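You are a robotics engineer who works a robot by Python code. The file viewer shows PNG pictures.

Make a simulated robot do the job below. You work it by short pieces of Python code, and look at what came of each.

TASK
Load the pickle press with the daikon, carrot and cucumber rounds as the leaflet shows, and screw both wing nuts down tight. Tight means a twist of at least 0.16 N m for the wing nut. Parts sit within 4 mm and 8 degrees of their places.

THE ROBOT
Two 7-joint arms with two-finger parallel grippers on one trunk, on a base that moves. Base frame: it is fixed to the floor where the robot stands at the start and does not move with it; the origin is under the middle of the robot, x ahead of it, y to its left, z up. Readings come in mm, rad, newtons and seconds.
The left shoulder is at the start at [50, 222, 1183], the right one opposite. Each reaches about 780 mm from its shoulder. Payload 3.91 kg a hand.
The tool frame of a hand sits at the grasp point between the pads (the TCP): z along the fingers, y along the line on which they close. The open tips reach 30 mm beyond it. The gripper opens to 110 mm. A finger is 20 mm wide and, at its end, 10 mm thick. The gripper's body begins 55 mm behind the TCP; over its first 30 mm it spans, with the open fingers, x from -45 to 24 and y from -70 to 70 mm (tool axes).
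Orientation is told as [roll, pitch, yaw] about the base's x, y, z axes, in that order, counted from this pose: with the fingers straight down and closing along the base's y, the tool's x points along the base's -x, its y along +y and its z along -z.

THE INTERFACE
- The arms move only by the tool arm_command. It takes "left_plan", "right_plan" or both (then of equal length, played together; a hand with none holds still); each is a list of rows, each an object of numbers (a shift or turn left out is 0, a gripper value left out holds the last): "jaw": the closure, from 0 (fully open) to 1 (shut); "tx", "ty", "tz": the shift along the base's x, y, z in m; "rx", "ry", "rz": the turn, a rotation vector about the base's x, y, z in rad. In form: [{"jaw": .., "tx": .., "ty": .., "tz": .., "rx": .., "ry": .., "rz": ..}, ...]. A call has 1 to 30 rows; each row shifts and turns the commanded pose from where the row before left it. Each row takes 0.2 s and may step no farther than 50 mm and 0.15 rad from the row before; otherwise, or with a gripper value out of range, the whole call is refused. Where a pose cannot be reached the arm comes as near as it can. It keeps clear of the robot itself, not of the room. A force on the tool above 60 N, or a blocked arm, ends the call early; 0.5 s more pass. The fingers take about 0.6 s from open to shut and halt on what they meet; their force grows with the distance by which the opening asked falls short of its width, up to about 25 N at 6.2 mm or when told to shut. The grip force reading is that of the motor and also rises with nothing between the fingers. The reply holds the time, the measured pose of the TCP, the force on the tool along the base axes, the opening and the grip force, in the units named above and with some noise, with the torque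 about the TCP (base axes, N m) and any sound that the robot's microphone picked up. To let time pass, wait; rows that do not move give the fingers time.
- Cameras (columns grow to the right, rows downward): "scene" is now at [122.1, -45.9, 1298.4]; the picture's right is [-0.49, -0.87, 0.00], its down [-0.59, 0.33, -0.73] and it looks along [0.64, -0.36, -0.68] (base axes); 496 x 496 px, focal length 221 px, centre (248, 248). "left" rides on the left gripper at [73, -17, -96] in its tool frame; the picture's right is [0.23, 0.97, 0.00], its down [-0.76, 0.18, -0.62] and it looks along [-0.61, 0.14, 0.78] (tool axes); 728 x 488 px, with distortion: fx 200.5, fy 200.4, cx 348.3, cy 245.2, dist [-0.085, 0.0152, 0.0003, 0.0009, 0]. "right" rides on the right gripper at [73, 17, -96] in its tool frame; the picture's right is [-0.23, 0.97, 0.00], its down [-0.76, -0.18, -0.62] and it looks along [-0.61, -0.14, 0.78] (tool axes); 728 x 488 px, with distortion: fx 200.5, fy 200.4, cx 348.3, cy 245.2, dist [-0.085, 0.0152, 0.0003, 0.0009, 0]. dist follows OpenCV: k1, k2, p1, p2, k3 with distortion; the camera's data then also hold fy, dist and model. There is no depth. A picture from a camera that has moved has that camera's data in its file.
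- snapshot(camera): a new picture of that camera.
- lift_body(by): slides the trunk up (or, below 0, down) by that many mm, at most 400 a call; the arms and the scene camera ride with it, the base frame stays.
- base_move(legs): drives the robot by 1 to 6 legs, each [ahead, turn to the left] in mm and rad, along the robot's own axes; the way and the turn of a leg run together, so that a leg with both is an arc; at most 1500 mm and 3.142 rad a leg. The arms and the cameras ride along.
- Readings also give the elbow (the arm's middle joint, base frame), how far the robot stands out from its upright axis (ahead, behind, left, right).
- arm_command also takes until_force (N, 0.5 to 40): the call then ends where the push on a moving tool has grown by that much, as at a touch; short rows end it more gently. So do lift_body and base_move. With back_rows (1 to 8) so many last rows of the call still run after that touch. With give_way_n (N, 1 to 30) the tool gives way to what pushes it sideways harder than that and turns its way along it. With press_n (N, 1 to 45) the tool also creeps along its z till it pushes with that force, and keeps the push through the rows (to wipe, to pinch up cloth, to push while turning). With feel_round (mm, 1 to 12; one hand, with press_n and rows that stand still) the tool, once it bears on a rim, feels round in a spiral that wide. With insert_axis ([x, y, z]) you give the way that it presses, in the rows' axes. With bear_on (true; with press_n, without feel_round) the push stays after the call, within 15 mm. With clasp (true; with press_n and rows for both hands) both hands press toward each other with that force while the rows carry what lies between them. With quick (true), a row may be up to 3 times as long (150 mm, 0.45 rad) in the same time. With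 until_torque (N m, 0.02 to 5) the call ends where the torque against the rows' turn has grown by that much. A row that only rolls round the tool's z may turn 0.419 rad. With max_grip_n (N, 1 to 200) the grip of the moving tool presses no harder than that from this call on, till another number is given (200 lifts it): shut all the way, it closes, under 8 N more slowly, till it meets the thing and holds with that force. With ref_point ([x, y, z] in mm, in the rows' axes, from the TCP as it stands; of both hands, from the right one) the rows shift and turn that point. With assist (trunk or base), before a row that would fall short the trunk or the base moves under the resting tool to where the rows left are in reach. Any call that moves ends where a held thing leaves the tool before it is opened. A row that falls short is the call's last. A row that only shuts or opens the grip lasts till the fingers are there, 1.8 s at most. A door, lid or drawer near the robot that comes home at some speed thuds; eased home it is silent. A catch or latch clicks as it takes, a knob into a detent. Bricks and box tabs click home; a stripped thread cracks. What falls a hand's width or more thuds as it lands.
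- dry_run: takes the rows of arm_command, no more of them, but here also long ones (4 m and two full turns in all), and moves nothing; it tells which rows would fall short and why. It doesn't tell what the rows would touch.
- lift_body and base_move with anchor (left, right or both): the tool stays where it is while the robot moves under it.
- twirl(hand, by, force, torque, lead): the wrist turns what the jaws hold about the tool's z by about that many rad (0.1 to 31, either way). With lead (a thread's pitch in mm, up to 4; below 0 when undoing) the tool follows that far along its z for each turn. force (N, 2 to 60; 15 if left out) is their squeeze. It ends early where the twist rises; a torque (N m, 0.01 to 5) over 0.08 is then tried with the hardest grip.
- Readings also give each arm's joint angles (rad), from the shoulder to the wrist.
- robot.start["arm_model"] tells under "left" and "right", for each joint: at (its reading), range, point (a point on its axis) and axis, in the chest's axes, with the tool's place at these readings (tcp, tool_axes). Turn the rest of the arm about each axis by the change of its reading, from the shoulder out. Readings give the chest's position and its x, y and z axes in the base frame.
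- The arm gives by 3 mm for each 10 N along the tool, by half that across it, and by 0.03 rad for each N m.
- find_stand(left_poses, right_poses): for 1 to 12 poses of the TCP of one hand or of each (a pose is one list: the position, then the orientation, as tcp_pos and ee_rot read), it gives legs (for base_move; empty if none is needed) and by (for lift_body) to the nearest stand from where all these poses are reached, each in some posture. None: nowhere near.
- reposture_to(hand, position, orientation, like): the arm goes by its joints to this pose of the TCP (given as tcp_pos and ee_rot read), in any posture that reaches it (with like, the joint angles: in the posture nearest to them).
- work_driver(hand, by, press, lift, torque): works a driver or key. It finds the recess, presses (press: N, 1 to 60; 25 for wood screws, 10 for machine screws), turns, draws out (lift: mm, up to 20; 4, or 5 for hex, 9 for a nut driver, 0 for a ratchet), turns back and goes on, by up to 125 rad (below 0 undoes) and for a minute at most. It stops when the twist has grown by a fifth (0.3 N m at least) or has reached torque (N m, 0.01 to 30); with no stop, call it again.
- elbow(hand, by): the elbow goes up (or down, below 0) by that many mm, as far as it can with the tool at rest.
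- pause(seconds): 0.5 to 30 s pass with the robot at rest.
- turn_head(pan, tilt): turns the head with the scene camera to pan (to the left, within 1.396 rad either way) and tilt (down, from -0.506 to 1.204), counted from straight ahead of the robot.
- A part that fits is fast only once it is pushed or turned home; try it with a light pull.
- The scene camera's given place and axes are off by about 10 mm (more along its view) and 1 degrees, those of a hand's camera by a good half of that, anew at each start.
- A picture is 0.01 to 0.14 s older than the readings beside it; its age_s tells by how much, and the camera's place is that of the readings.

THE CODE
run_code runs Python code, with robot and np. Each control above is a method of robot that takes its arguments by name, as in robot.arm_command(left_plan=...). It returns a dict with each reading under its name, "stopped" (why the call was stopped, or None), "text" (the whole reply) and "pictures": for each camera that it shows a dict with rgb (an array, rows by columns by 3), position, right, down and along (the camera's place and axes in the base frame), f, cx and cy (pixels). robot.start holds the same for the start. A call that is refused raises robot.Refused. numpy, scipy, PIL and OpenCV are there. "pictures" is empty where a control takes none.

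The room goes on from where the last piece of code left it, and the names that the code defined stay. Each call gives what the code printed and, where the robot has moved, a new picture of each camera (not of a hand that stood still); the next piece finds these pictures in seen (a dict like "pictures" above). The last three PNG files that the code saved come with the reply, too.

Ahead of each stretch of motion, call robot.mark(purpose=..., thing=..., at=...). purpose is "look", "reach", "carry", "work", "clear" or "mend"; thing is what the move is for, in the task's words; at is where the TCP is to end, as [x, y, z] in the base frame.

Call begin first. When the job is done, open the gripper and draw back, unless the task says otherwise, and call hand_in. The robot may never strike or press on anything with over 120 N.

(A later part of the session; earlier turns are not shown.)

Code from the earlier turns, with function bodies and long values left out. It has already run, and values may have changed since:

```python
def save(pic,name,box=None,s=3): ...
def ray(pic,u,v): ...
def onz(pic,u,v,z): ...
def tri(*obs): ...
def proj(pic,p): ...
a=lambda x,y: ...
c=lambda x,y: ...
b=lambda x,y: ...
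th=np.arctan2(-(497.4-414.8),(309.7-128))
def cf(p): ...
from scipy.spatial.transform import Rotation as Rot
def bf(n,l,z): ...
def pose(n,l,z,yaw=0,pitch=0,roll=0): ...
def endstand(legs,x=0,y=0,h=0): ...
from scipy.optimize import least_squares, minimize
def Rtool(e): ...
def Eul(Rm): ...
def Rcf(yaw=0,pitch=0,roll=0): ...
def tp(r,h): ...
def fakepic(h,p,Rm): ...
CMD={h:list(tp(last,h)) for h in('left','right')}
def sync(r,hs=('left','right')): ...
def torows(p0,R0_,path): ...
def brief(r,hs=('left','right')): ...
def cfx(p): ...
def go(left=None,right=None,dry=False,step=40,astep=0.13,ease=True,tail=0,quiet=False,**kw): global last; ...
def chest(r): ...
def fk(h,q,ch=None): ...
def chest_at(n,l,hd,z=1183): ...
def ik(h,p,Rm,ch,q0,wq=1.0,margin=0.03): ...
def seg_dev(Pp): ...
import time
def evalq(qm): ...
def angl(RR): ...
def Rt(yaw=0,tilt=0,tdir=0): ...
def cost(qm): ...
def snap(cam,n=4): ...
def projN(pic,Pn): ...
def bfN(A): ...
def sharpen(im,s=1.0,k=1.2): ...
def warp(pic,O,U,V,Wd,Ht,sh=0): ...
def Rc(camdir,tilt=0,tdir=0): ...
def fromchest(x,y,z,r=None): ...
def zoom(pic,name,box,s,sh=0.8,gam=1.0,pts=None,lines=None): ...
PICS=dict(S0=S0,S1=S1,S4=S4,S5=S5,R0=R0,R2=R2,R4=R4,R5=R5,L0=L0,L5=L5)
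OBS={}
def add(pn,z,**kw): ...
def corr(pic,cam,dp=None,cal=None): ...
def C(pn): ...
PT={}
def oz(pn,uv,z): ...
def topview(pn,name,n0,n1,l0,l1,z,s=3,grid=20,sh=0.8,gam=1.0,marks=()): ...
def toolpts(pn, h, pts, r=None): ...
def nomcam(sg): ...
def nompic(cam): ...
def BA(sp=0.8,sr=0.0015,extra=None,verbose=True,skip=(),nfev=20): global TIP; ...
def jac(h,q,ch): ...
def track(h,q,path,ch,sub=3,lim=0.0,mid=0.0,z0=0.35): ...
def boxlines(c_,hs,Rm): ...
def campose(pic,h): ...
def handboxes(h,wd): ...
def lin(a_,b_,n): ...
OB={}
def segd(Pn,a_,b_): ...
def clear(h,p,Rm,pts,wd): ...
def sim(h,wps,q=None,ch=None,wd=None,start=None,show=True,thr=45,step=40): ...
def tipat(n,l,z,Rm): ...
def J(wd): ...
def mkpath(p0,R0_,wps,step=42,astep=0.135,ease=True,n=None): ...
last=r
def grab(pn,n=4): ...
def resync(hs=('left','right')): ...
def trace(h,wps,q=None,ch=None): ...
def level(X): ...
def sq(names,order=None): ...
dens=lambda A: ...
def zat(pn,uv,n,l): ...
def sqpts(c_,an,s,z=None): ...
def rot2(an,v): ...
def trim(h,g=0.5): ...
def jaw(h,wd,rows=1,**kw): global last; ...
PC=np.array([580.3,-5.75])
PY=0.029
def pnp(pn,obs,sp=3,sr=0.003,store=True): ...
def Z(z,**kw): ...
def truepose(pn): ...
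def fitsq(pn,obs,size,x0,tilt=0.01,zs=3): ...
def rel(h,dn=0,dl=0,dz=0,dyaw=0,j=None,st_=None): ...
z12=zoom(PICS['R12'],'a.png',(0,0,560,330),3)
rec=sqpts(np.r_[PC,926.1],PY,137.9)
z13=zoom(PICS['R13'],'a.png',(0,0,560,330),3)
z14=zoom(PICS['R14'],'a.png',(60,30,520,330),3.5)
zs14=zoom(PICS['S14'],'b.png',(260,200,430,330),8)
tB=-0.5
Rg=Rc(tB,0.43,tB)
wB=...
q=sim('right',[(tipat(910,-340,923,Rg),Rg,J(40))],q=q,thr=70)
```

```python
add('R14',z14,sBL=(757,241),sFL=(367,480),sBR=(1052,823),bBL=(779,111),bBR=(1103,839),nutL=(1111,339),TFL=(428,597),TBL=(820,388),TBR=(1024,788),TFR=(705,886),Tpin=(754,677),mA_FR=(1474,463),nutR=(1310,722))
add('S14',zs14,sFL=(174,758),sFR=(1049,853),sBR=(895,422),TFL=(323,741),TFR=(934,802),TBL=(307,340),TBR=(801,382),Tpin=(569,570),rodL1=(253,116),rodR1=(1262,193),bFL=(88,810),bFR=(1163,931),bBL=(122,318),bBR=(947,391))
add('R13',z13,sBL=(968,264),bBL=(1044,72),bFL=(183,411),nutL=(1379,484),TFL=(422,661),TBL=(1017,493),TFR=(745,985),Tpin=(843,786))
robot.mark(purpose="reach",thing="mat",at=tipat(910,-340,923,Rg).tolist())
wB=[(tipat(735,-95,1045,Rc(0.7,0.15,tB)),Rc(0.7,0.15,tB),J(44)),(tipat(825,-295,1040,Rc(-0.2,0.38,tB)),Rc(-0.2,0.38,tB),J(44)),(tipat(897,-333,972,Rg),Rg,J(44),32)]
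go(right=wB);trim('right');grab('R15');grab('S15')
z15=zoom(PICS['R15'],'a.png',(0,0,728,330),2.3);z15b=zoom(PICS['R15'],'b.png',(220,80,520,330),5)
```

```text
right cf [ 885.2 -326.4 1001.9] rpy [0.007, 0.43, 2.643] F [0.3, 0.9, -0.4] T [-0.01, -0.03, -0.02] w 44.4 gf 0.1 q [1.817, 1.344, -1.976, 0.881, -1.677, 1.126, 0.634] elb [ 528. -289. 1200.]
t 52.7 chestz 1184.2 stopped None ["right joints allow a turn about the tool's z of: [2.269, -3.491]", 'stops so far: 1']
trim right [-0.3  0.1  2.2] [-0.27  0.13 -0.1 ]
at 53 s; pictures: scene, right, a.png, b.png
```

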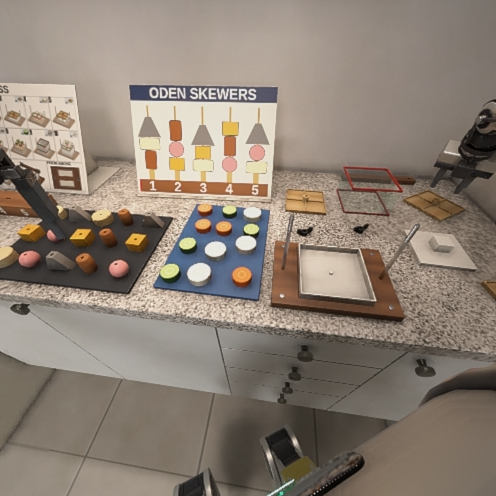

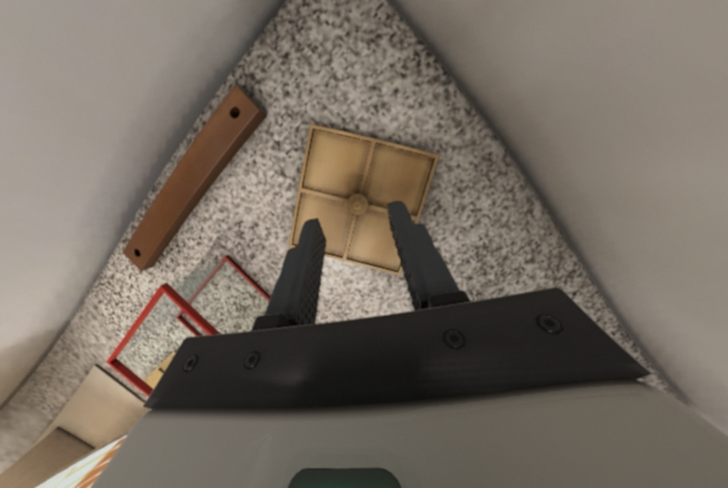

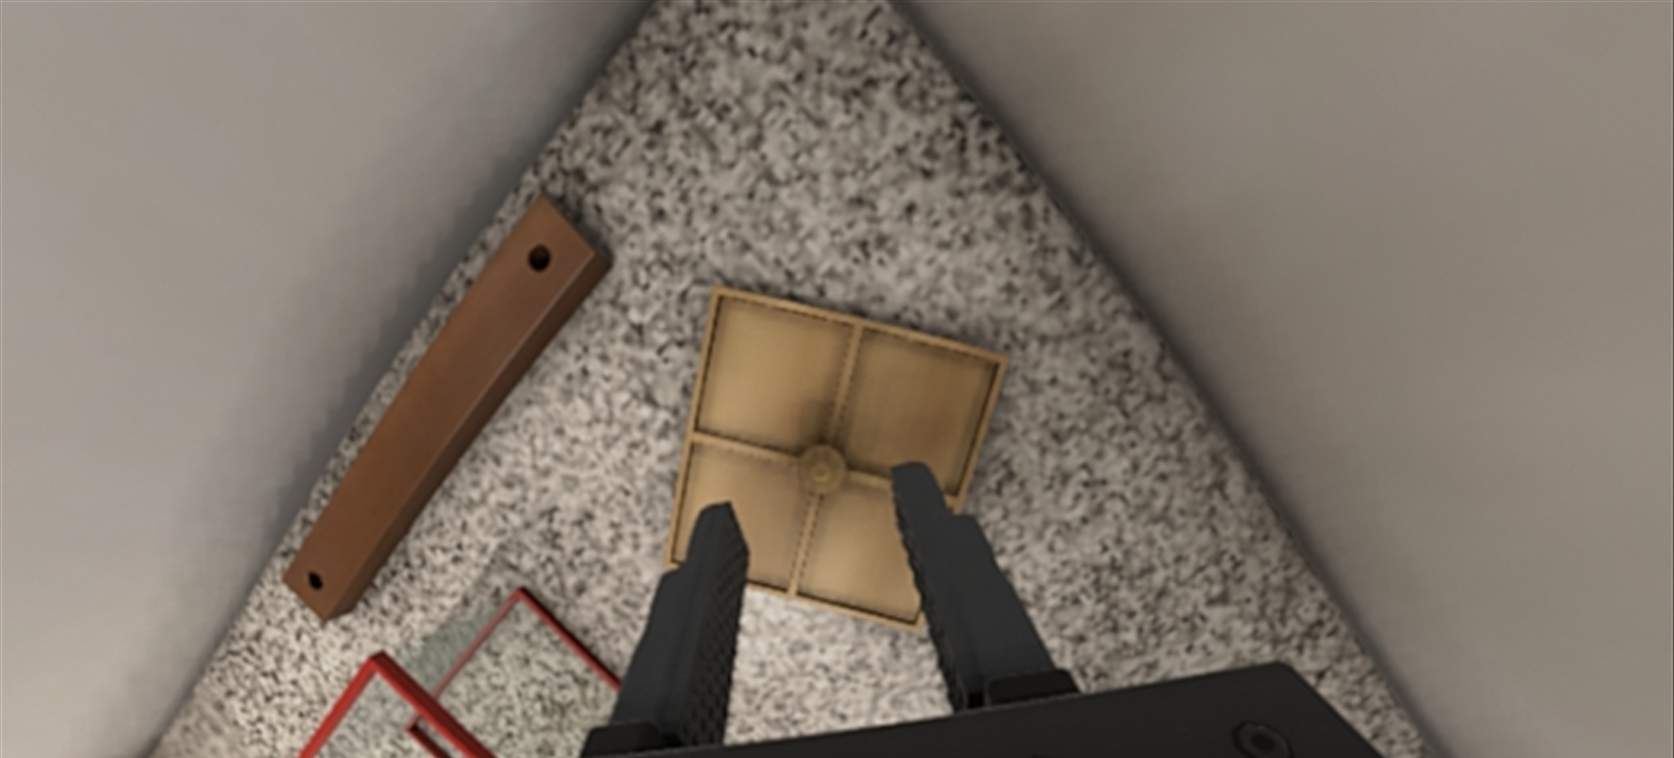

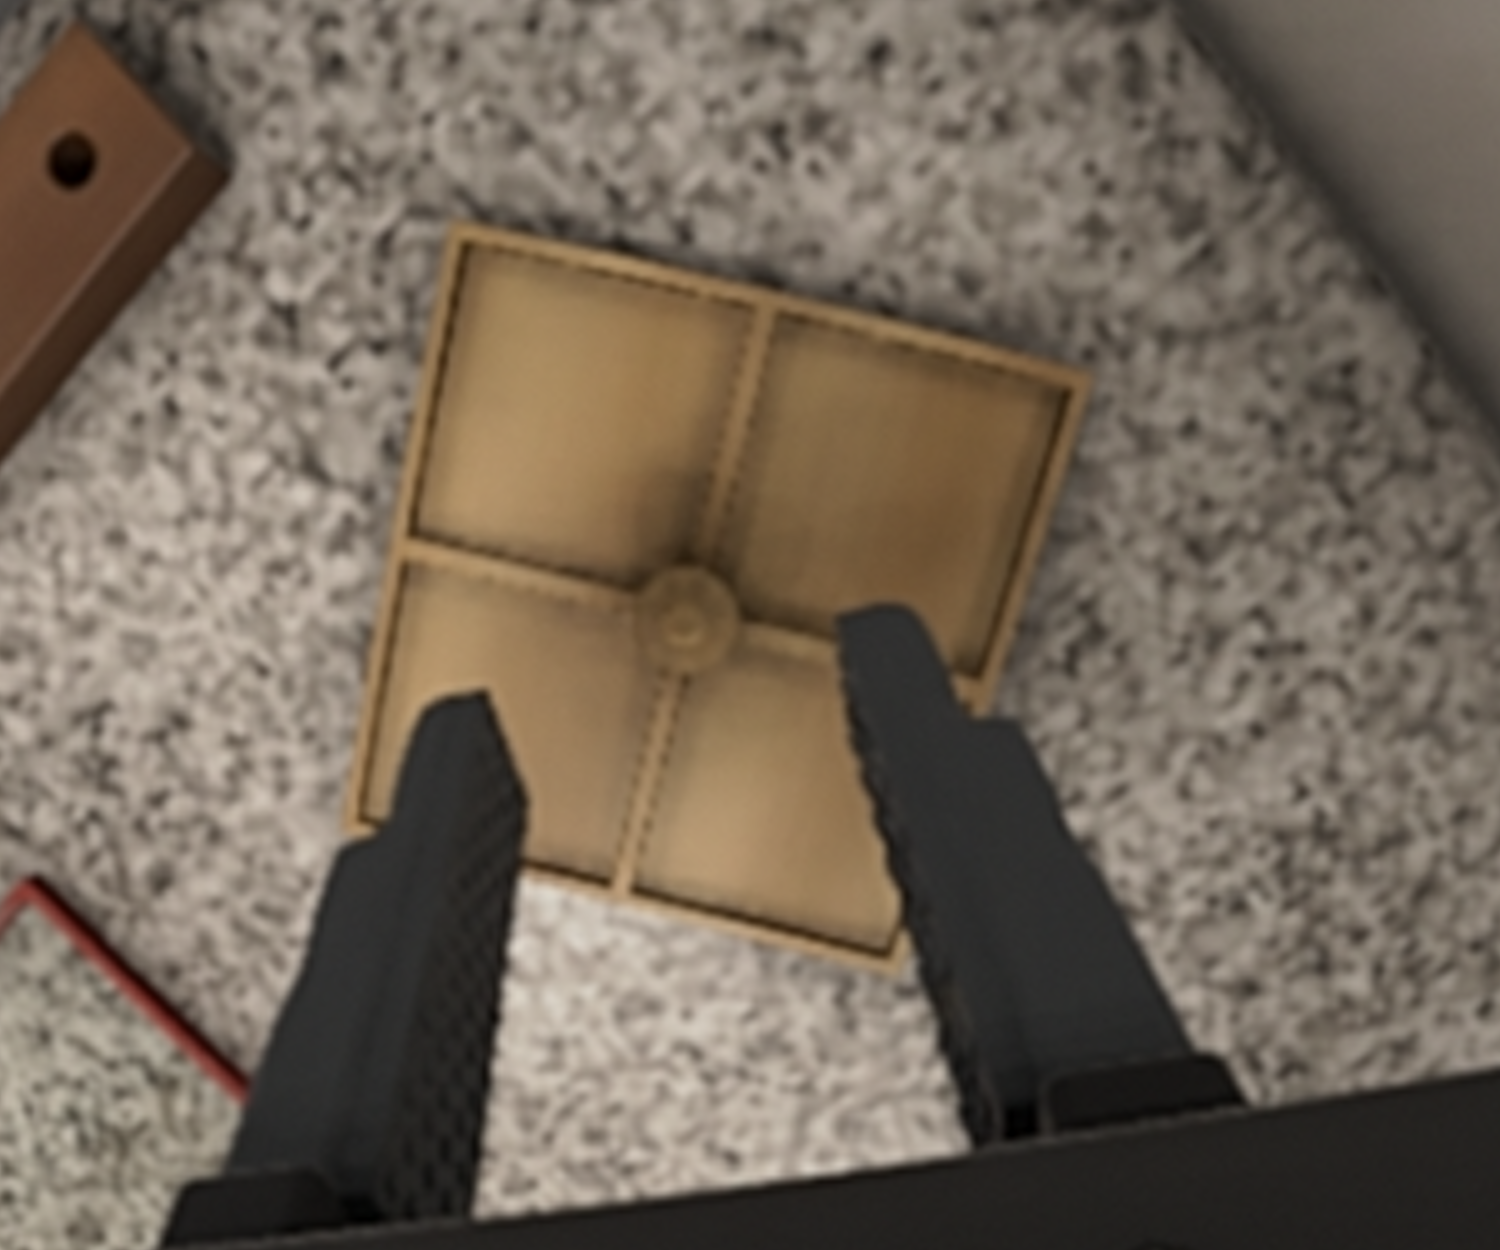

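```python
add('R15',z15b,mB_B=(451,224),mB_R=(1094,374),mB_F=(899,975),mB_L=(343,832),mB_pin=(683,626),barR=(72,160))
add('R15',z15,barL=(315,580),slBR1=(379,655))
PT.pop('mB_L',None)
def level(X):
    ex=[]
    for grp,sd in((('sFL','sFR','sBL','sBR'),.2),(('rFL','rFR','rBL','rBR','bFL','bFR','bBR','bBL'),.3),(('blFL','blFR','blBL'),.3),(('tFL','tFR','tBL','tBR'),.3),(('rodL1','rodR1'),.3),(('barL','barR'),.3),(('slFL1','slFR1','slBL1','slBR1'),.3),
      (('mC_BL','mC_BR','mC_FL','mC_FR','mA_BR','mA_FL','mA_FR','mA_BL','mB_F','mB_L','mB_B','mB_R'),.6),(('ca1','ca2','ca3','ca4'),.3),(('cu1','cu2','cu3','cu4'),.3),(('da1','da2','da3','da4'),.3),(('lFL','lFR','lBL','lBR'),.3),(('TFL','TFR','TBL','TBR'),.5)):
        z=np.array([X[k][2] for k in grp if k in X]);ex+=list((z-z.mean())/sd)
    for s_ in 'LR': ex+=list((X['rod%s0'%s_]-X['rod%s1'%s_])[:2]/0.5)
    return ex
t0=time.time();nm=BA(extra=level,nfev=12,sp=1.0,sr=0.002);print(time.time()-t0)
for g in(['rFL','rFR','rBL','rBR'],['TFL','TFR','TBL','TBR'],['mA_FL','mA_FR','mA_BL','mA_BR'],['mB_F','mB_L','mB_B','mB_R'],['mC_FL','mC_FR','mC_BL','mC_BR'],['slFL1','slFR1','slBL1','slBR1']): print(g[0],sq(g))
for k in('Tpin','mB_pin','mA_pin','barL','barR','nutL','nutR','rodL1','rodR1'): print(k,PT[k].round(1),end='; ')
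print();print('bar corners',[oz('R15',z15(*u),PT['barL'][2]) for u in((546,195),(595,254),(326,620),(284,580))],'wall',[oz('R15',z15(*u),910) for u in((652,0),(400,330),(152,745),(893,0),(1200,425))])
print('true',cfx(truepose('R15')[0]),cfx(CMD['right'][0]))
mb=sq(['mB_F','mB_L','mB_B','mB_R'])
def circ(c_,r_,z,n=40): t=np.linspace(0,2*np.pi,n);return np.c_[c_[0]+r_*np.cos(t),c_[1]+r_*np.sin(t),np.full(n,z)]
zoom(PICS['R8'],'a.png',(570,210,650,280),12,lines=[projN(C('R8'),bfN(circ(mb[0],r_,z))) for r_,z in((9,914),(9,935),(3,939))])
ma=sq(['mA_FL','mA_FR','mA_BL','mA_BR'])
zoom(PICS['R14'],'b.png',(520,35,610,110),12,lines=[projN(C('R14'),bfN(circ(ma[0],r_,z))) for r_,z in((9,914),(9,935),(3,939))])
```

```text
S [-9.18  3.38 -5.19] [ 0.43 -0.34 -0.39] sd [1.04 1.41 1.29] [0.1  0.11 0.09]
R [-3.99 -4.53 10.55] [ 0.04 -0.11  0.21] sd [0.25 0.86 1.25] [0.07 0.07 0.07]
L [-1.92 -3.41  1.78] [-0.23  0.22 -0.07] sd [0.33 0.89 1.29] [0.12 0.1  0.09]
tip [ 9.56 56.16 29.67] [0.14 0.33 1.32] cost 328.002049220473
L0 rms 0.05 dp [ 0.16  0.35 -0.17] [ 0.02 -0.    0.01] []
L5 rms 0.6 dp [-0.29 -0.26 -0.9 ] [-0.07 -0.01  0.02] [('bFL', 1.2), ('ca2', 1.3), ('mA_FR', 1.1), ('slFL0', 1.2)]
L6 rms 0.41 dp [ 0.25  0.38 -0.32] [0.04 0.02 0.01] []
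R0 rms 0.58 dp [0.42 0.49 0.85] [ 0.05 -0.12 -0.04] [('slBR1', 1.5)]
R10 rms 0.48 dp [ 0.08  0.78 -0.23] [0.05 0.01 0.  ] []
R11 rms 0.36 dp [ 1.85 -0.78 -0.6 ] [-0.03 -0.09 -0.19] []
R12 rms 0.19 dp [ 0.84 -0.73 -1.  ] [ 0.    0.02 -0.07] []
R13 rms 0.4 dp [-0.71 -0.57 -0.94] [-0.04  0.08 -0.03] []
R14 rms 0.57 dp [0.18 1.53 0.22] [ 0.03 -0.09 -0.03] [('TBL', 1.0), ('bBR', 1.0)]
R15 rms 4.64 dp [ 1.12 -1.5   0.64] [-0.07 -0.06  0.07] [('mB_B', 13.1)]
R2 rms 0.37 dp [-1.4  -0.45  0.79] [-0.05  0.12 -0.01] [('cu1', 1.2)]
R4 rms 0.14 dp [ 0.57 -0.48  0.87] [-0.15 -0.05  0.09] []
R5 rms 0.53 dp [ 0.34 -0.12  0.94] [-0.02  0.07 -0.01] [('mA_BR', 1.1), ('mA_pin', 1.4), ('slBR1', 1.0)]
R6 rms 0.45 dp [ 0.4  -0.88  0.1 ] [-0.01 -0.07  0.11] [('mA_BL', 1.3)]
R7 rms 0.44 dp [ 1.24 -0.01 -0.31] [ 0.07 -0.08 -0.12] []
R8 rms 0.49 dp [ 0.03  0.38 -0.69] [-0.04  0.03  0.01] []
R9 rms 0.72 dp [-0.87 -1.29  0.2 ] [ 0.92 -0.02  0.12] [('rFR', 1.3)]
S0 rms 0.28 dp [-0.04 -0.44 -0.16] [-0.05  0.08  0.02] []
S1 rms 0.5 dp [-0.26  0.1   0.18] [ 0.03 -0.   -0.02] []
S14 rms 0.33 dp [ 0.08 -0.3  -0.05] [0.05 0.02 0.02] []
S4 rms 0.15 dp [-0.    0.56 -0.27] [ 0.05 -0.01  0.03] []
S5 rms 0.48 dp [-0.42  0.16  0.33] [-0.02 -0.02 -0.03] [('mC_BL', 1.3), ('mC_FR', 1.1)]
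tipres [-0.05 -0.27  0.19  0.69  0.02  0.35 -0.58 -0.58] [-0.06  0.08 -0.1  -0.31  0.05 -0.17  0.06  0.51]
15.486069917678833
rFL (array([580.64,  -5.77, 926.29]), 0.031, 137.6)
TFL (array([580.52,  -7.4 , 940.58]), 0.0301, 136.0)
mA_FL (array([866.11,  37.82, 917.41]), 0.0088, 116.3)
mB_F (array([ 909.85, -342.7 ,  916.07]), 0.6067, 120.7)
mC_FL (array([ 570.39, -387.77,  916.76]), 0.2026, 116.8)
slFL1 (array([ 894.67, -132.16,  988.76]), 0.0487, 124.8)
Tpin [580.9  -6.2 928.1]; mB_pin [ 906.6 -340.5  936.2]; mA_pin [862.6  39.4 939.7]; barL [1036.  -110.8  925.4]; barR [1042.3 -310.9  925.5]; nutL [717.2  44.8 919. ]; nutR [ 753.1 -101.4  914.9]; rodL1 [ 577.4   93.4 1067.8]; rodR1 [ 582.8 -105.5 1067.6]; 
bar corners [array([1056.3, -329. ,  925.4]), array([1026.7, -328.3,  925.4]), array([1019.9,  -96.5,  925.4]), array([1049.9,  -94.2,  925.4])] wall [array([1085.7, -406.6,  910. ]), array([1084.6, -235. ,  910. ]), array([1071.3,  127.3,  910. ]), array([1020.7, -470.3,  910. ]), array([ 821.9, -469.9,  910. ])]
true [ 888.07 -328.36 1001.55] [ 885.9  -326.95 1000.35]
at 53 s; pictures: a.png, b.png
```

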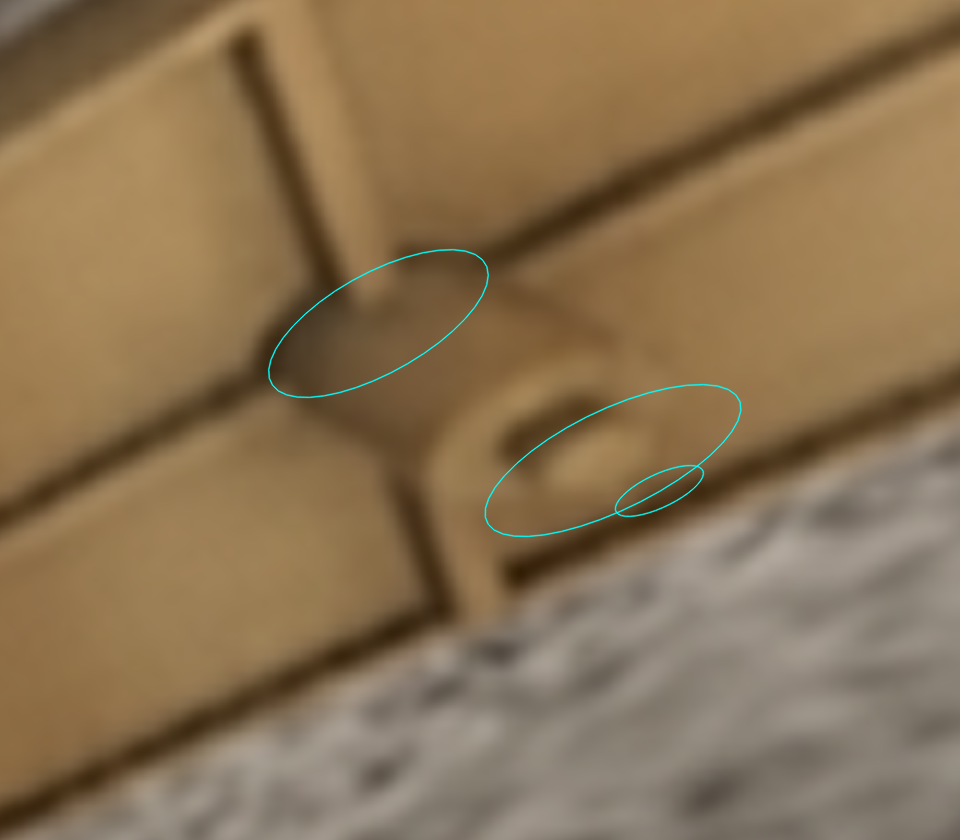

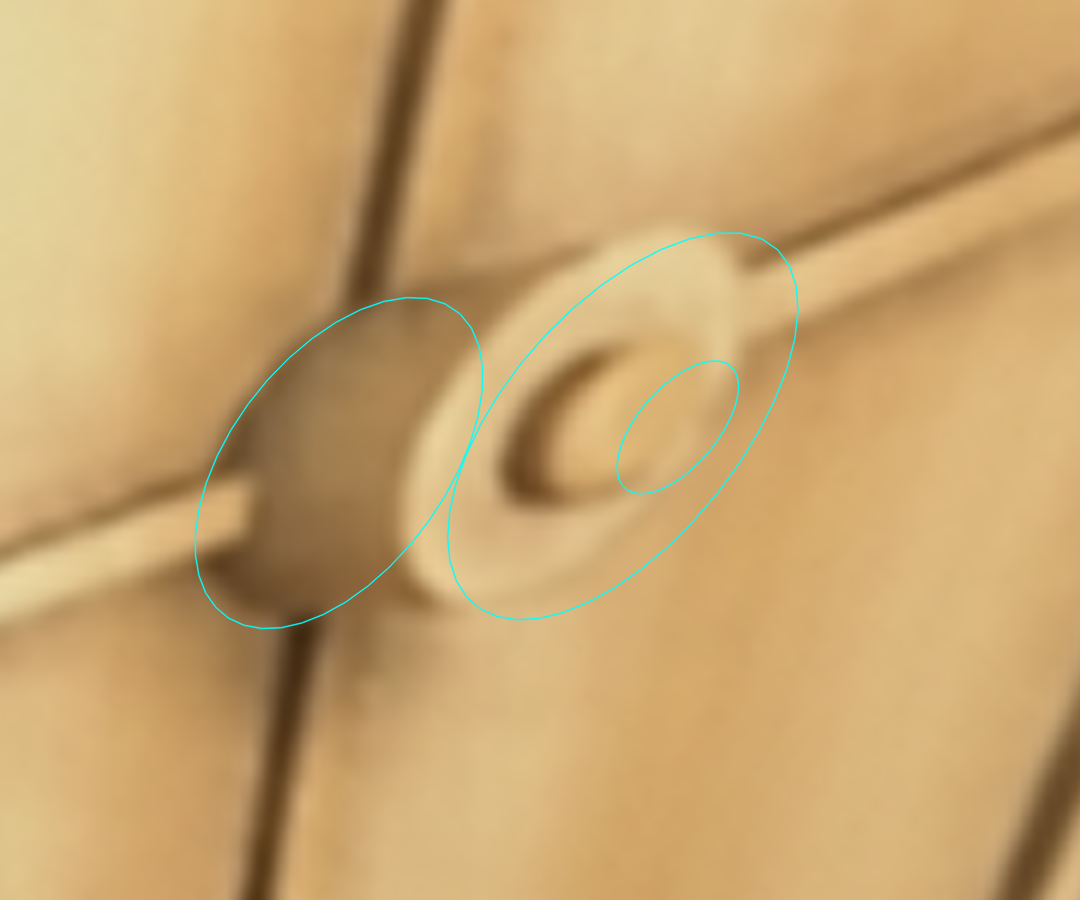

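```python
PT.pop('mB_B');nm=BA(extra=level,nfev=8,sp=1.0,sr=0.002,verbose=False)
mb=sq([oz('R15',OBS[('R15',k)],916.8) for k in('mB_F','mB_L','mB_B','mB_R')]);print(mb,oz('R15',OBS[('R15','mB_pin')],935.5),PT['mB_B'])
CMD['right']=[(truepose('R15')[0]*2+CMD['right'][0])/3,CMD['right'][1]]
off=cfx(CMD['right'][0]-truepose('R15')[0]);print(off)
hub=mb[0][:2]+off[:2]*0.5
tipB=np.r_[hub+2.2*np.array([np.cos(tB),np.sin(tB)]),922.8]
r=go(right=[(tipat(tipB[0]-2,tipB[1]+1,940,Rg),Rg,J(34),20),(tipat(*tipB,Rg),Rg,J(34),9)])
grab('R16');z16=zoom(PICS['R16'],'a.png',(180,60,560,330),4,gam=0.8)
```

```text
S [-8.67  2.57 -5.51] [ 0.35 -0.39 -0.36] sd [1.03 1.41 1.29] [0.1  0.11 0.09]
R [-3.89 -4.33 10.48] [ 0.05 -0.16  0.21] sd [0.25 0.86 1.24] [0.07 0.07 0.07]
L [-1.94 -3.13  1.64] [-0.19  0.22 -0.05] sd [0.33 0.89 1.29] [0.12 0.1  0.09]
tip [ 9.55 56.11 29.4 ] [0.14 0.32 1.32] cost 240.29651524017788
tipres [-0.01 -0.29  0.23  0.67  0.11  0.31 -0.49 -0.61] [-0.03  0.11 -0.07 -0.29  0.03 -0.19  0.06  0.49]
(array([ 905.65, -339.9 ,  916.8 ]), 0.6208, 116.7) [ 905.4 -339.4  935.5] [ 986.18 -353.47  918.16]
[-0.31  0.25 -0.13]
right cf [ 896.6 -334.2  948.1] rpy [0.002, 0.429, 2.641] F [0.0, -0.5, -0.6] T [-0.08, -0.02, 0.03] w 34.5 gf 0.1 q [1.609, 1.26, -1.972, 0.714, -1.51, 0.967, 0.559] elb [ 549. -268. 1178.]
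t 54.1 chestz 1184.2 stopped None ["right joints allow a turn about the tool's z of: [2.443, -3.491]", 'stops so far: 1']
at 54 s; pictures: scene, right, a.png
```

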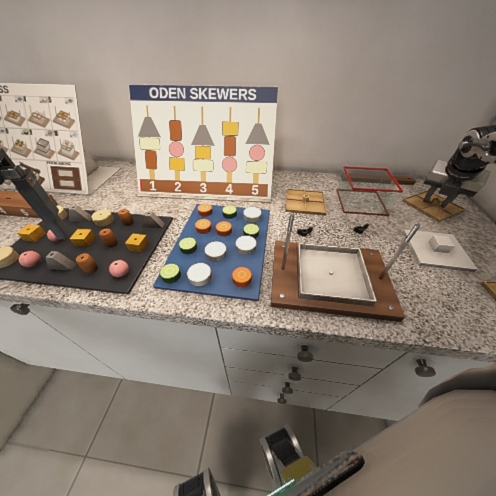

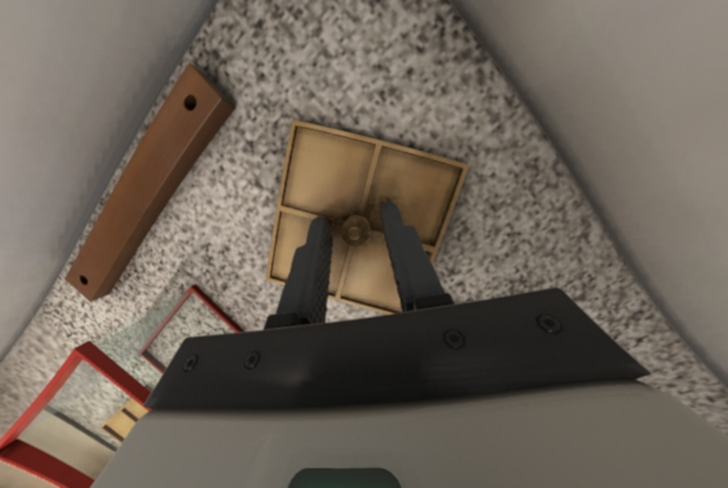

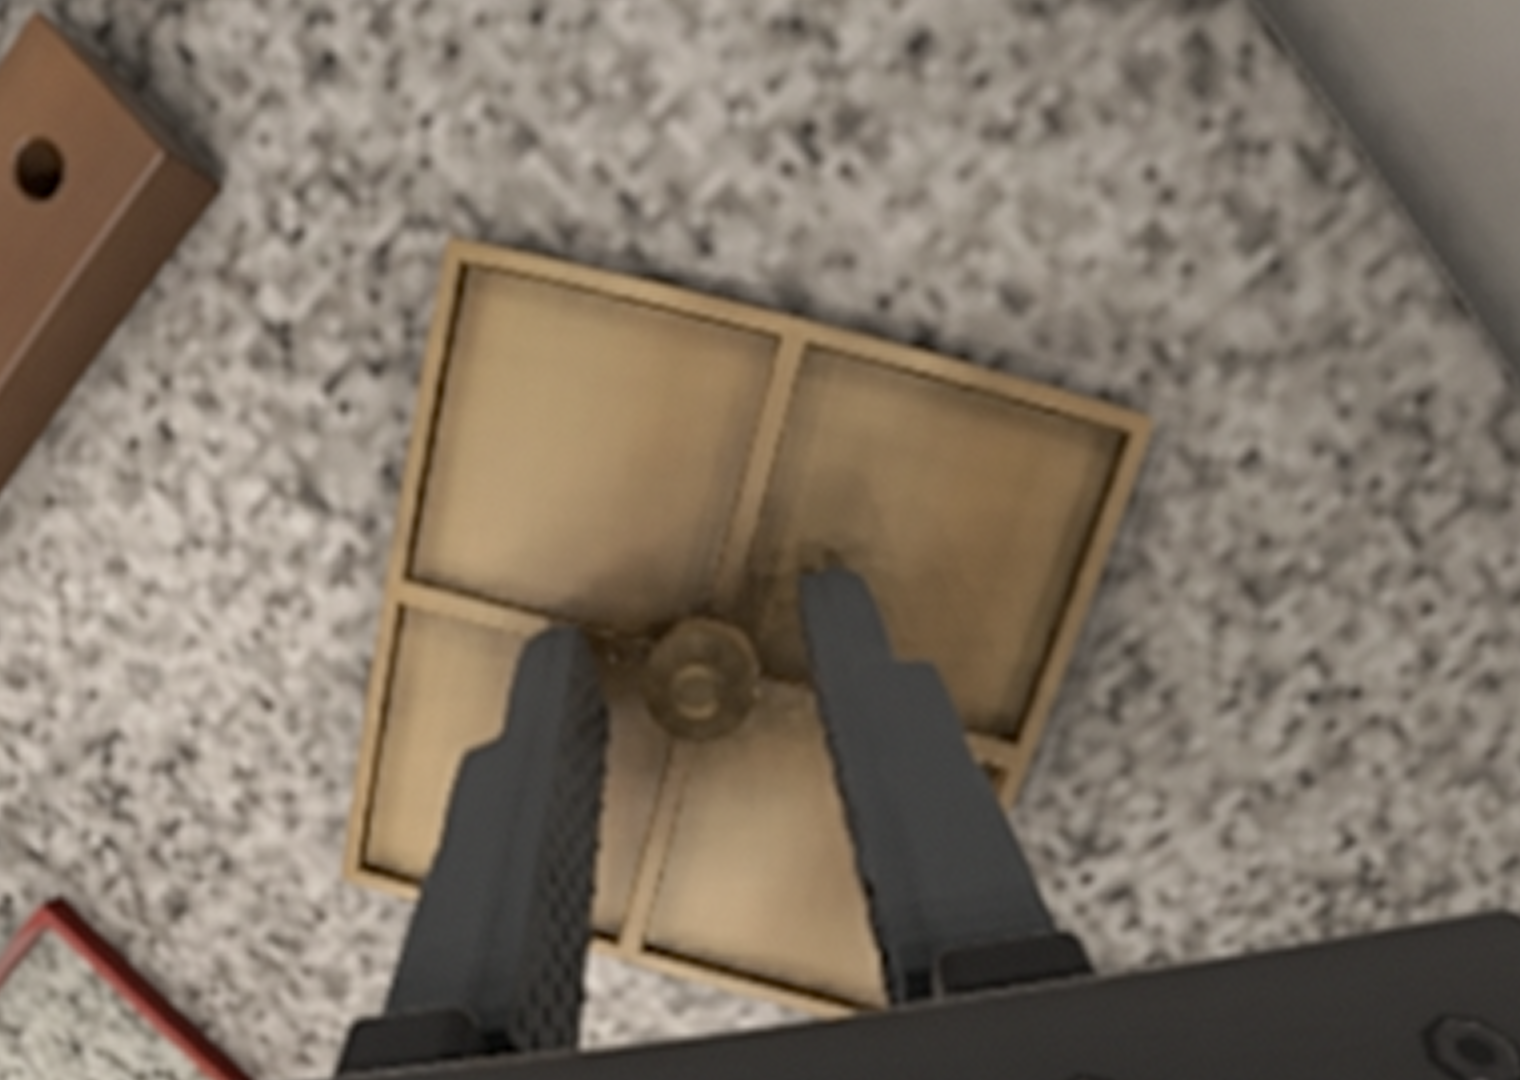

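```python
add('R16',z16,mB_B=(449,240),mB_R=(1151,418),mB_L=(343,880),barR=(39,168))
jaw('right',0);grab('R17')
robot.mark(purpose="carry",thing="mat",at=tipat(582,-6,938,Rc(0.48,0.43,0.48)).tolist())
go(right=[rel('right',0,0,20,0,1.0,14),rel('right',-25,5,80,0,1.0,32)],tail=2);grab('R18')
z17=zoom(PICS['R17'],'a.png',(180,60,560,330),4,gam=0.8);z18=zoom(PICS['R18'],'b.png',(180,60,560,330),4,gam=0.8)
```

```text
right cf [ 896.3 -333.8  949.5] rpy [-0.004, 0.429, 2.643] F [0.1, -0.5, 2.3] T [-0.06, -0.03, 0.02] w 16.7 gf 25.5 q [1.609, 1.262, -1.972, 0.716, -1.51, 0.967, 0.557] elb [ 544. -268. 1183.]
t 54.7 chestz 1184.3 stopped None ["right joints allow a turn about the tool's z of: [2.443, -3.491]", 'stops so far: 1']
right cf [ 873.1 -329.3 1029.4] rpy [-0.002, 0.43, 2.638] F [-0.4, 0.0, -0.9] T [0.01, 0.01, 0.01] w 16.7 gf 25.2 q [1.892, 1.41, -1.913, 0.974, -1.766, 1.227, 0.646] elb [ 515. -300. 1201.]
t 56.2 chestz 1184.2 stopped None ["right joints allow a turn about the tool's z of: [2.269, -3.665]", 'stops so far: 1']
at 56 s; pictures: scene, right, a.png, b.png
```

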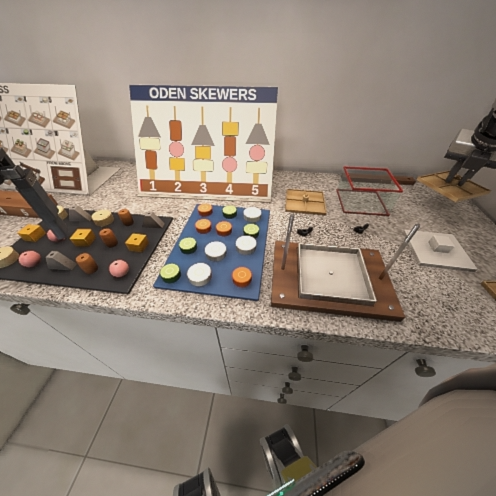

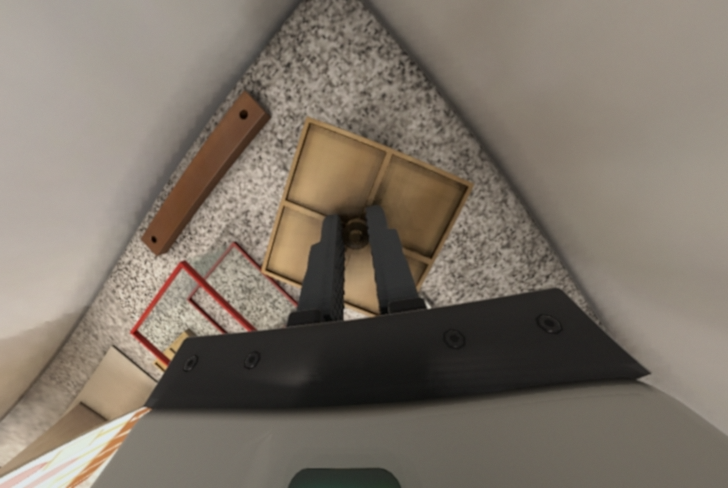

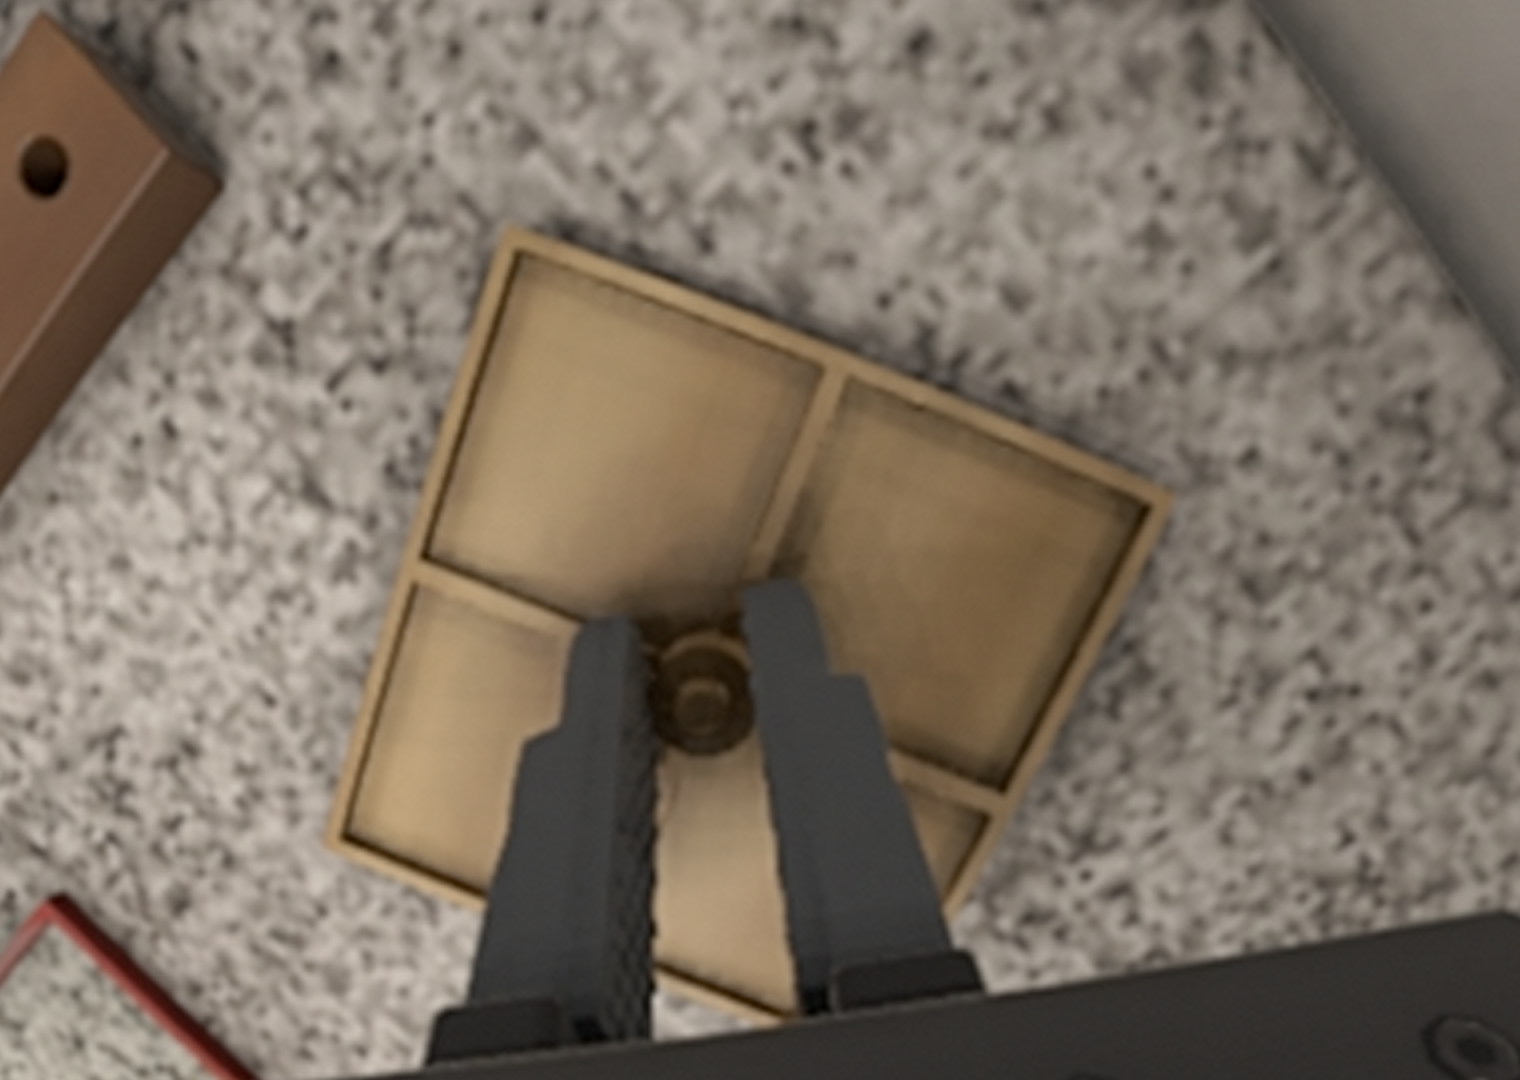

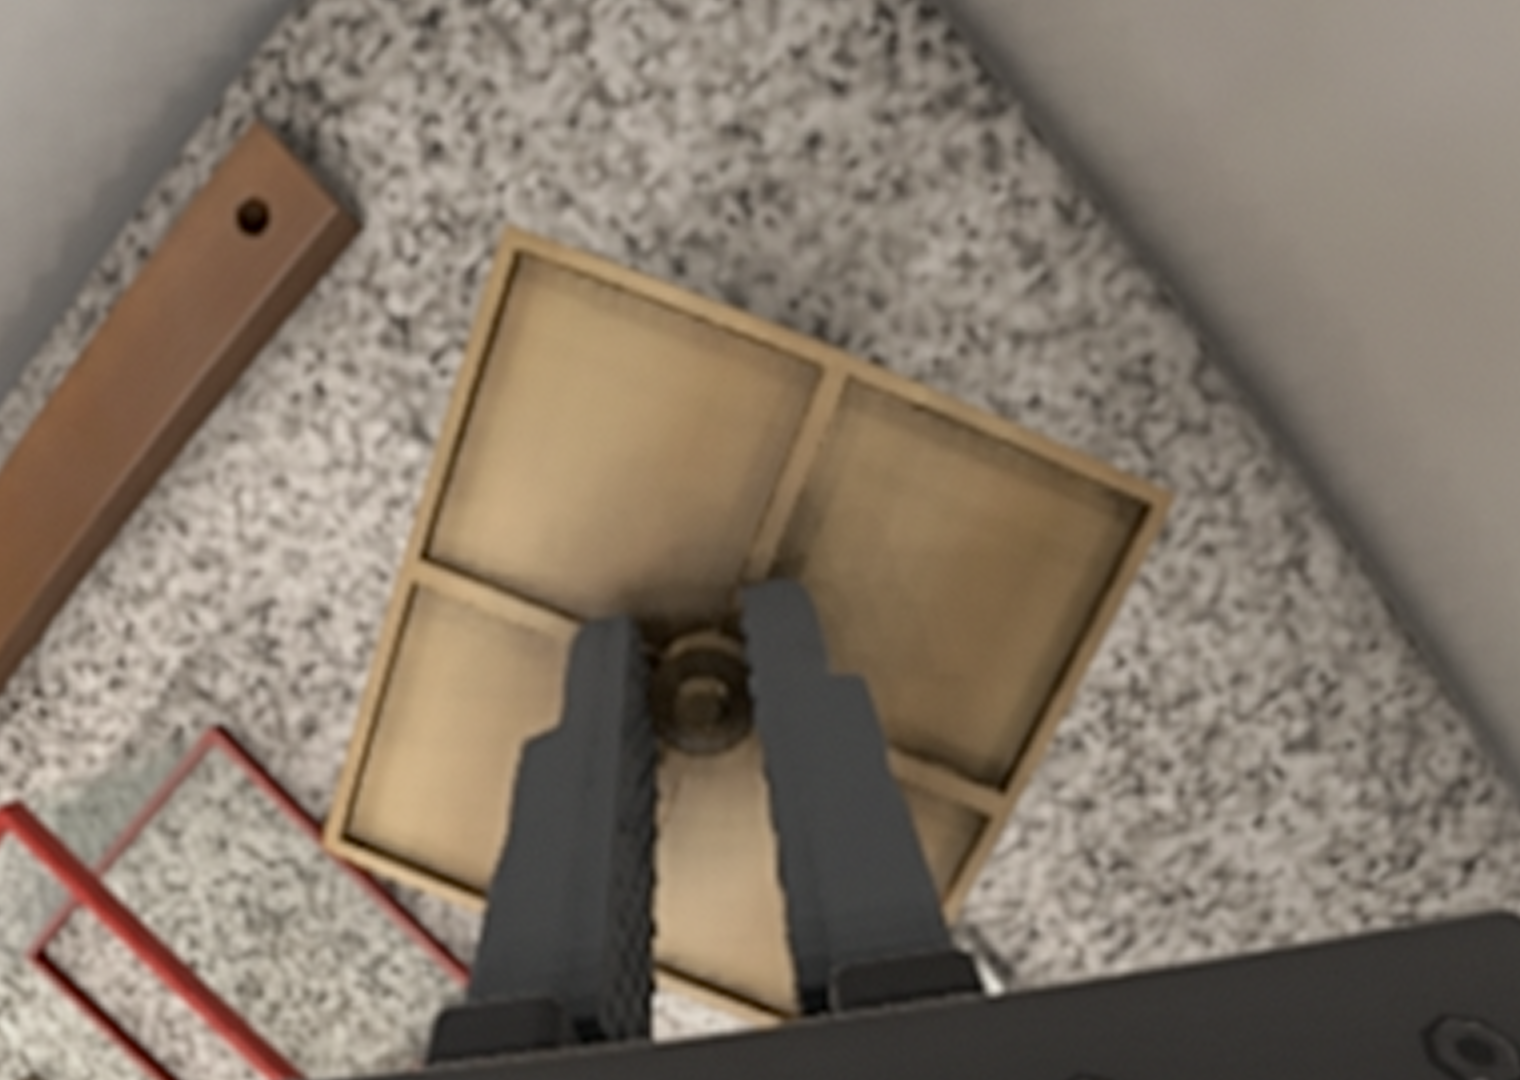

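```python
def toolpic(pn):
    cam=pn[0];d=nompic(cam);d['rgb']=PICS[pn]['rgb'];return corr(d,cam)
def fit_tool(pn,model,uv,p0,R0_,tilt=0.02):
    """object pose in the tool frame; p0,R0_ = first guess in the tool frame"""
    pic=toolpic(pn);model=np.array(model,float);uv=np.array(uv,float)
    def T(x): return x[:3],R0_@Rot.from_rotvec(x[3:]).as_matrix()
    f=lambda x:np.r_[(projN(pic,model@T(x)[1].T+T(x)[0])-uv).ravel()/0.3,x[3:5]/tilt]
    s=least_squares(f,np.r_[p0,0,0,0],x_scale=[1,1,1,.01,.01,.01]);print('in tool',s.x[:3].round(2),'drot',np.degrees(s.x[3:]).round(2),'res',(s.fun[:-2]*.3).round(1));return T(s.x)
def Rz_(an): return Rot.from_euler('z',an+th).as_matrix()
def intool(p,Rm,pw,Rw): return Rm.T@(pw-p),Rm.T@Rw
def toolfor(obj,pw,Rw): Rm=Rw@obj[1].T;return pw-Rm@obj[0],Rm
hs=58.3
p,Rm=tp(last,'right');p17,R17=campose(PICS['R17'],'right')
# mat axes: x toward edge B-L, y toward edge L-F
g0=intool(p17,R17,bf(905.6,-339.9,916.8),Rz_(0.62))
print(g0[0]);o16=fit_tool('R16',[(hs,-hs,0),(-hs,-hs,0),(hs,hs,0),(0,0,18.5)],[z16(449,240),z16(1151,418),z16(343,880),z16(695,692)],*g0)
MB=fit_tool('R18',[(hs,-hs,0),(-hs,-hs,0),(hs,hs,0),(0,0,18.5),(0,-hs+1.5,0),(hs-1.5,0,0),(-hs+1.5,0,0)],[z18(507,225),z18(1173,496),z18(322,848),z18(701,707),z18(838,361),z18(415,569),z18(1003,801)],*g0)
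TC=np.array([580.6,-6.8])
pw,Rw=toolfor(MB,bf(*TC,932),Rz_(PY+np.pi/2));print(cfx(pw),Eul(Rw)-[0,0,th],cfx(Rw[:,2]))
def matpose(obj,n,l,z,yaw,j=1.0,st_=None):
    p,Rm=toolfor(obj,bf(n,l,z),Rz_(yaw));return (p,Rm,j) if st_ is None else (p,Rm,j,st_)
wc=[matpose(MB,830,-290,1035,0.7),matpose(MB,760,-150,1040,1.2),matpose(MB,715,-15,1020,PY+np.pi/2)]
q=sim('right',wc,thr=70);trace('right',wc)
go(right=wc,dry=True)
for hh in np.linspace(0.55,-0.25,9):
    chx=chest_at(149,75,hh);tr=track('right',q,[wc[-1]],chx,3,0.5,0.003);q=tr[-1][0];print(round(hh,2),q,cf(tr[-1][1][3]))
q2=sim('right',[matpose(MB,640,-7,985,PY+np.pi/2),matpose(MB,*TC,950,PY+np.pi/2),matpose(MB,*TC,932,PY+np.pi/2)],q=q,ch=chx,thr=70)
```

```text
[-3.59  1.2  32.78]
in tool [-5.22 -0.27 31.08] drot [ 0.53  0.07 -0.51] res [-0.2  0.2  0.1  0.1 -0.1 -0.2  0.2 -0.1]
in tool [-8.27  0.02 31.31] drot [ 0.36 -0.42 -7.45] res [-0.   0.2 -0.4 -0.6  0.6 -0.4  0.4 -0.   0.3  0.5 -1.1 -0.4  0.2  0.8]
[575.89  -9.82 963.9 ] [ 0.01  0.43 -2.53] [ 0.35  0.24 -0.91]
right 11 rows; q [ 1.85  1.47 -1.73  2.05 -1.71  1.3   0.53] elb [ 503. -313. 1195.] maxerr 0.0 {'sleeve': (67, 'tip', 3), 'wallR': (67, 'elbow', 4)}
   [ 857. -319. 1044.] [ 1.95  1.49 -1.87  1.12 -1.83  1.3   0.64] [ 499. -316. 1195.] 0.0
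   [ 830. -296. 1065.] [ 2.    1.58 -1.81  1.33 -1.87  1.4   0.61] [ 478. -333. 1186.] 0.0
   [ 810. -262. 1069.] [ 2.    1.63 -1.78  1.5  -1.86  1.43  0.59] [ 466. -340. 1181.] 0.0
   [ 791. -227. 1071.] [ 1.99  1.66 -1.76  1.64 -1.83  1.44  0.57] [ 459. -344. 1177.] 0.0
   [ 773. -190. 1072.] [ 1.98  1.67 -1.75  1.76 -1.8   1.44  0.55] [ 457. -346. 1177.] 0.0
   [ 755. -152. 1072.] [ 1.97  1.66 -1.74  1.86 -1.76  1.43  0.53] [ 459. -345. 1178.] 0.0
   [ 739. -114. 1070.] [ 1.95  1.63 -1.73  1.94 -1.74  1.41  0.53] [ 466. -340. 1182.] 0.0
   [ 726.  -75. 1064.] [ 1.92  1.58 -1.74  2.   -1.72  1.37  0.53] [ 479. -332. 1187.] 0.0
   [ 715.  -36. 1056.] [ 1.89  1.51 -1.75  2.04 -1.71  1.32  0.53] [ 495. -320. 1193.] 0.0
   [ 710.  -18. 1052.] [ 1.87  1.47 -1.74  2.05 -1.71  1.29  0.53] [ 503. -313. 1195.] 0.0
11 rows: every row is in reach
0.55 [ 1.85  1.47 -1.72  2.04 -1.71  1.3   0.53] [ 504. -313. 1194.]
0.45 [ 1.82  1.29 -1.71  1.96 -1.69  1.26  0.54] [ 502. -313. 1205.]
0.35 [ 1.79  1.12 -1.7   1.88 -1.68  1.23  0.52] [ 497. -311. 1212.]
0.25 [ 1.76  0.95 -1.69  1.78 -1.66  1.21  0.5 ] [ 489. -306. 1217.]
0.15 [ 1.74  0.79 -1.67  1.68 -1.64  1.19  0.45] [ 479. -299. 1219.]
0.05 [ 1.72  0.63 -1.65  1.56 -1.62  1.18  0.4 ] [ 467. -291. 1220.]
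-0.05 [ 1.71  0.47 -1.64  1.44 -1.59  1.17  0.33] [ 454. -279. 1219.]
-0.15 [ 1.69  0.31 -1.62  1.31 -1.57  1.17  0.26] [ 439. -265. 1217.]
-0.25 [ 1.68  0.14 -1.6   1.16 -1.54  1.17  0.17] [ 423. -248. 1214.]
right 6 rows; q [ 1.6   0.39 -1.76  1.85 -1.88  1.05  0.7 ] elb [ 394. -314. 1187.] maxerr 0.0 {'rodL': (54, 'body', 3), 'rodR': (9, 'body', 3)}
at 56 s; pictures: scene
```

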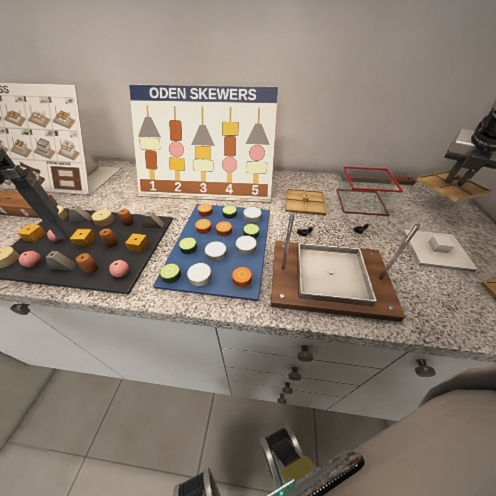

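```python
wc=[matpose(MB,830,-290,1040,0.7,1.0,35),matpose(MB,765,-150,1045,1.2,1.0,35),matpose(MB,715,5,1020,PY+np.pi/2,1.0,35)]
go(right=wc);trim('right')
r=robot.base_move(legs=[[0,-0.8]],anchor='right');last=r;brief(r);print(r['robot x, y, heading'],cf([*r['robot x, y, heading'][:2],0]),r['robot x, y, heading'][2]-th)
r=robot.turn_head(pan=0.3,tilt=0.85);last=r
resync()
```

```text
right cf [ 707.7    1.8 1050.7] rpy [0.009, 0.43, -2.528] F [-0.3, -0.4, -0.3] T [0.01, 0.01, -0.03] w 16.6 gf 25.2 q [1.874, 1.412, -1.773, 2.049, -1.726, 1.279, 0.599] elb [ 515. -302. 1202.]
t 59.2 chestz 1186.6 stopped None ["right joints allow a turn about the tool's z of: [2.269, -3.491]", 'stops so far: 1']
trim right [-2.9 -0.2 -1.8] [-0.05  0.02 -0.09]
left cf [ 602.1  140.6 1130.4] rpy [0.003, 0.002, -0.264] F [0.3, 0.8, 0.0] T [0.03, 0.0, 0.0] w 109.9 gf 0.0 q [1.847, 0.768, -1.468, 1.799, 1.838, -1.812, 1.075] elb [ 519.  405. 1250.]
right cf [ 706.6   -6.  1051.2] rpy [0.005, 0.43, -2.543] F [0.1, 0.2, -0.1] T [-0.01, 0.09, 0.01] w 16.7 gf 25.3 q [1.738, 0.101, -1.707, 1.157, -1.457, 1.108, 0.201] elb [ 423. -238. 1231.]
t 66.5 chestz 1184.3 stopped None ['stops so far: 1']
[167.1, 8.5, -0.699] [149.  77.   0.] -0.2723310423460507
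at 68 s; pictures: scene, right, left
```

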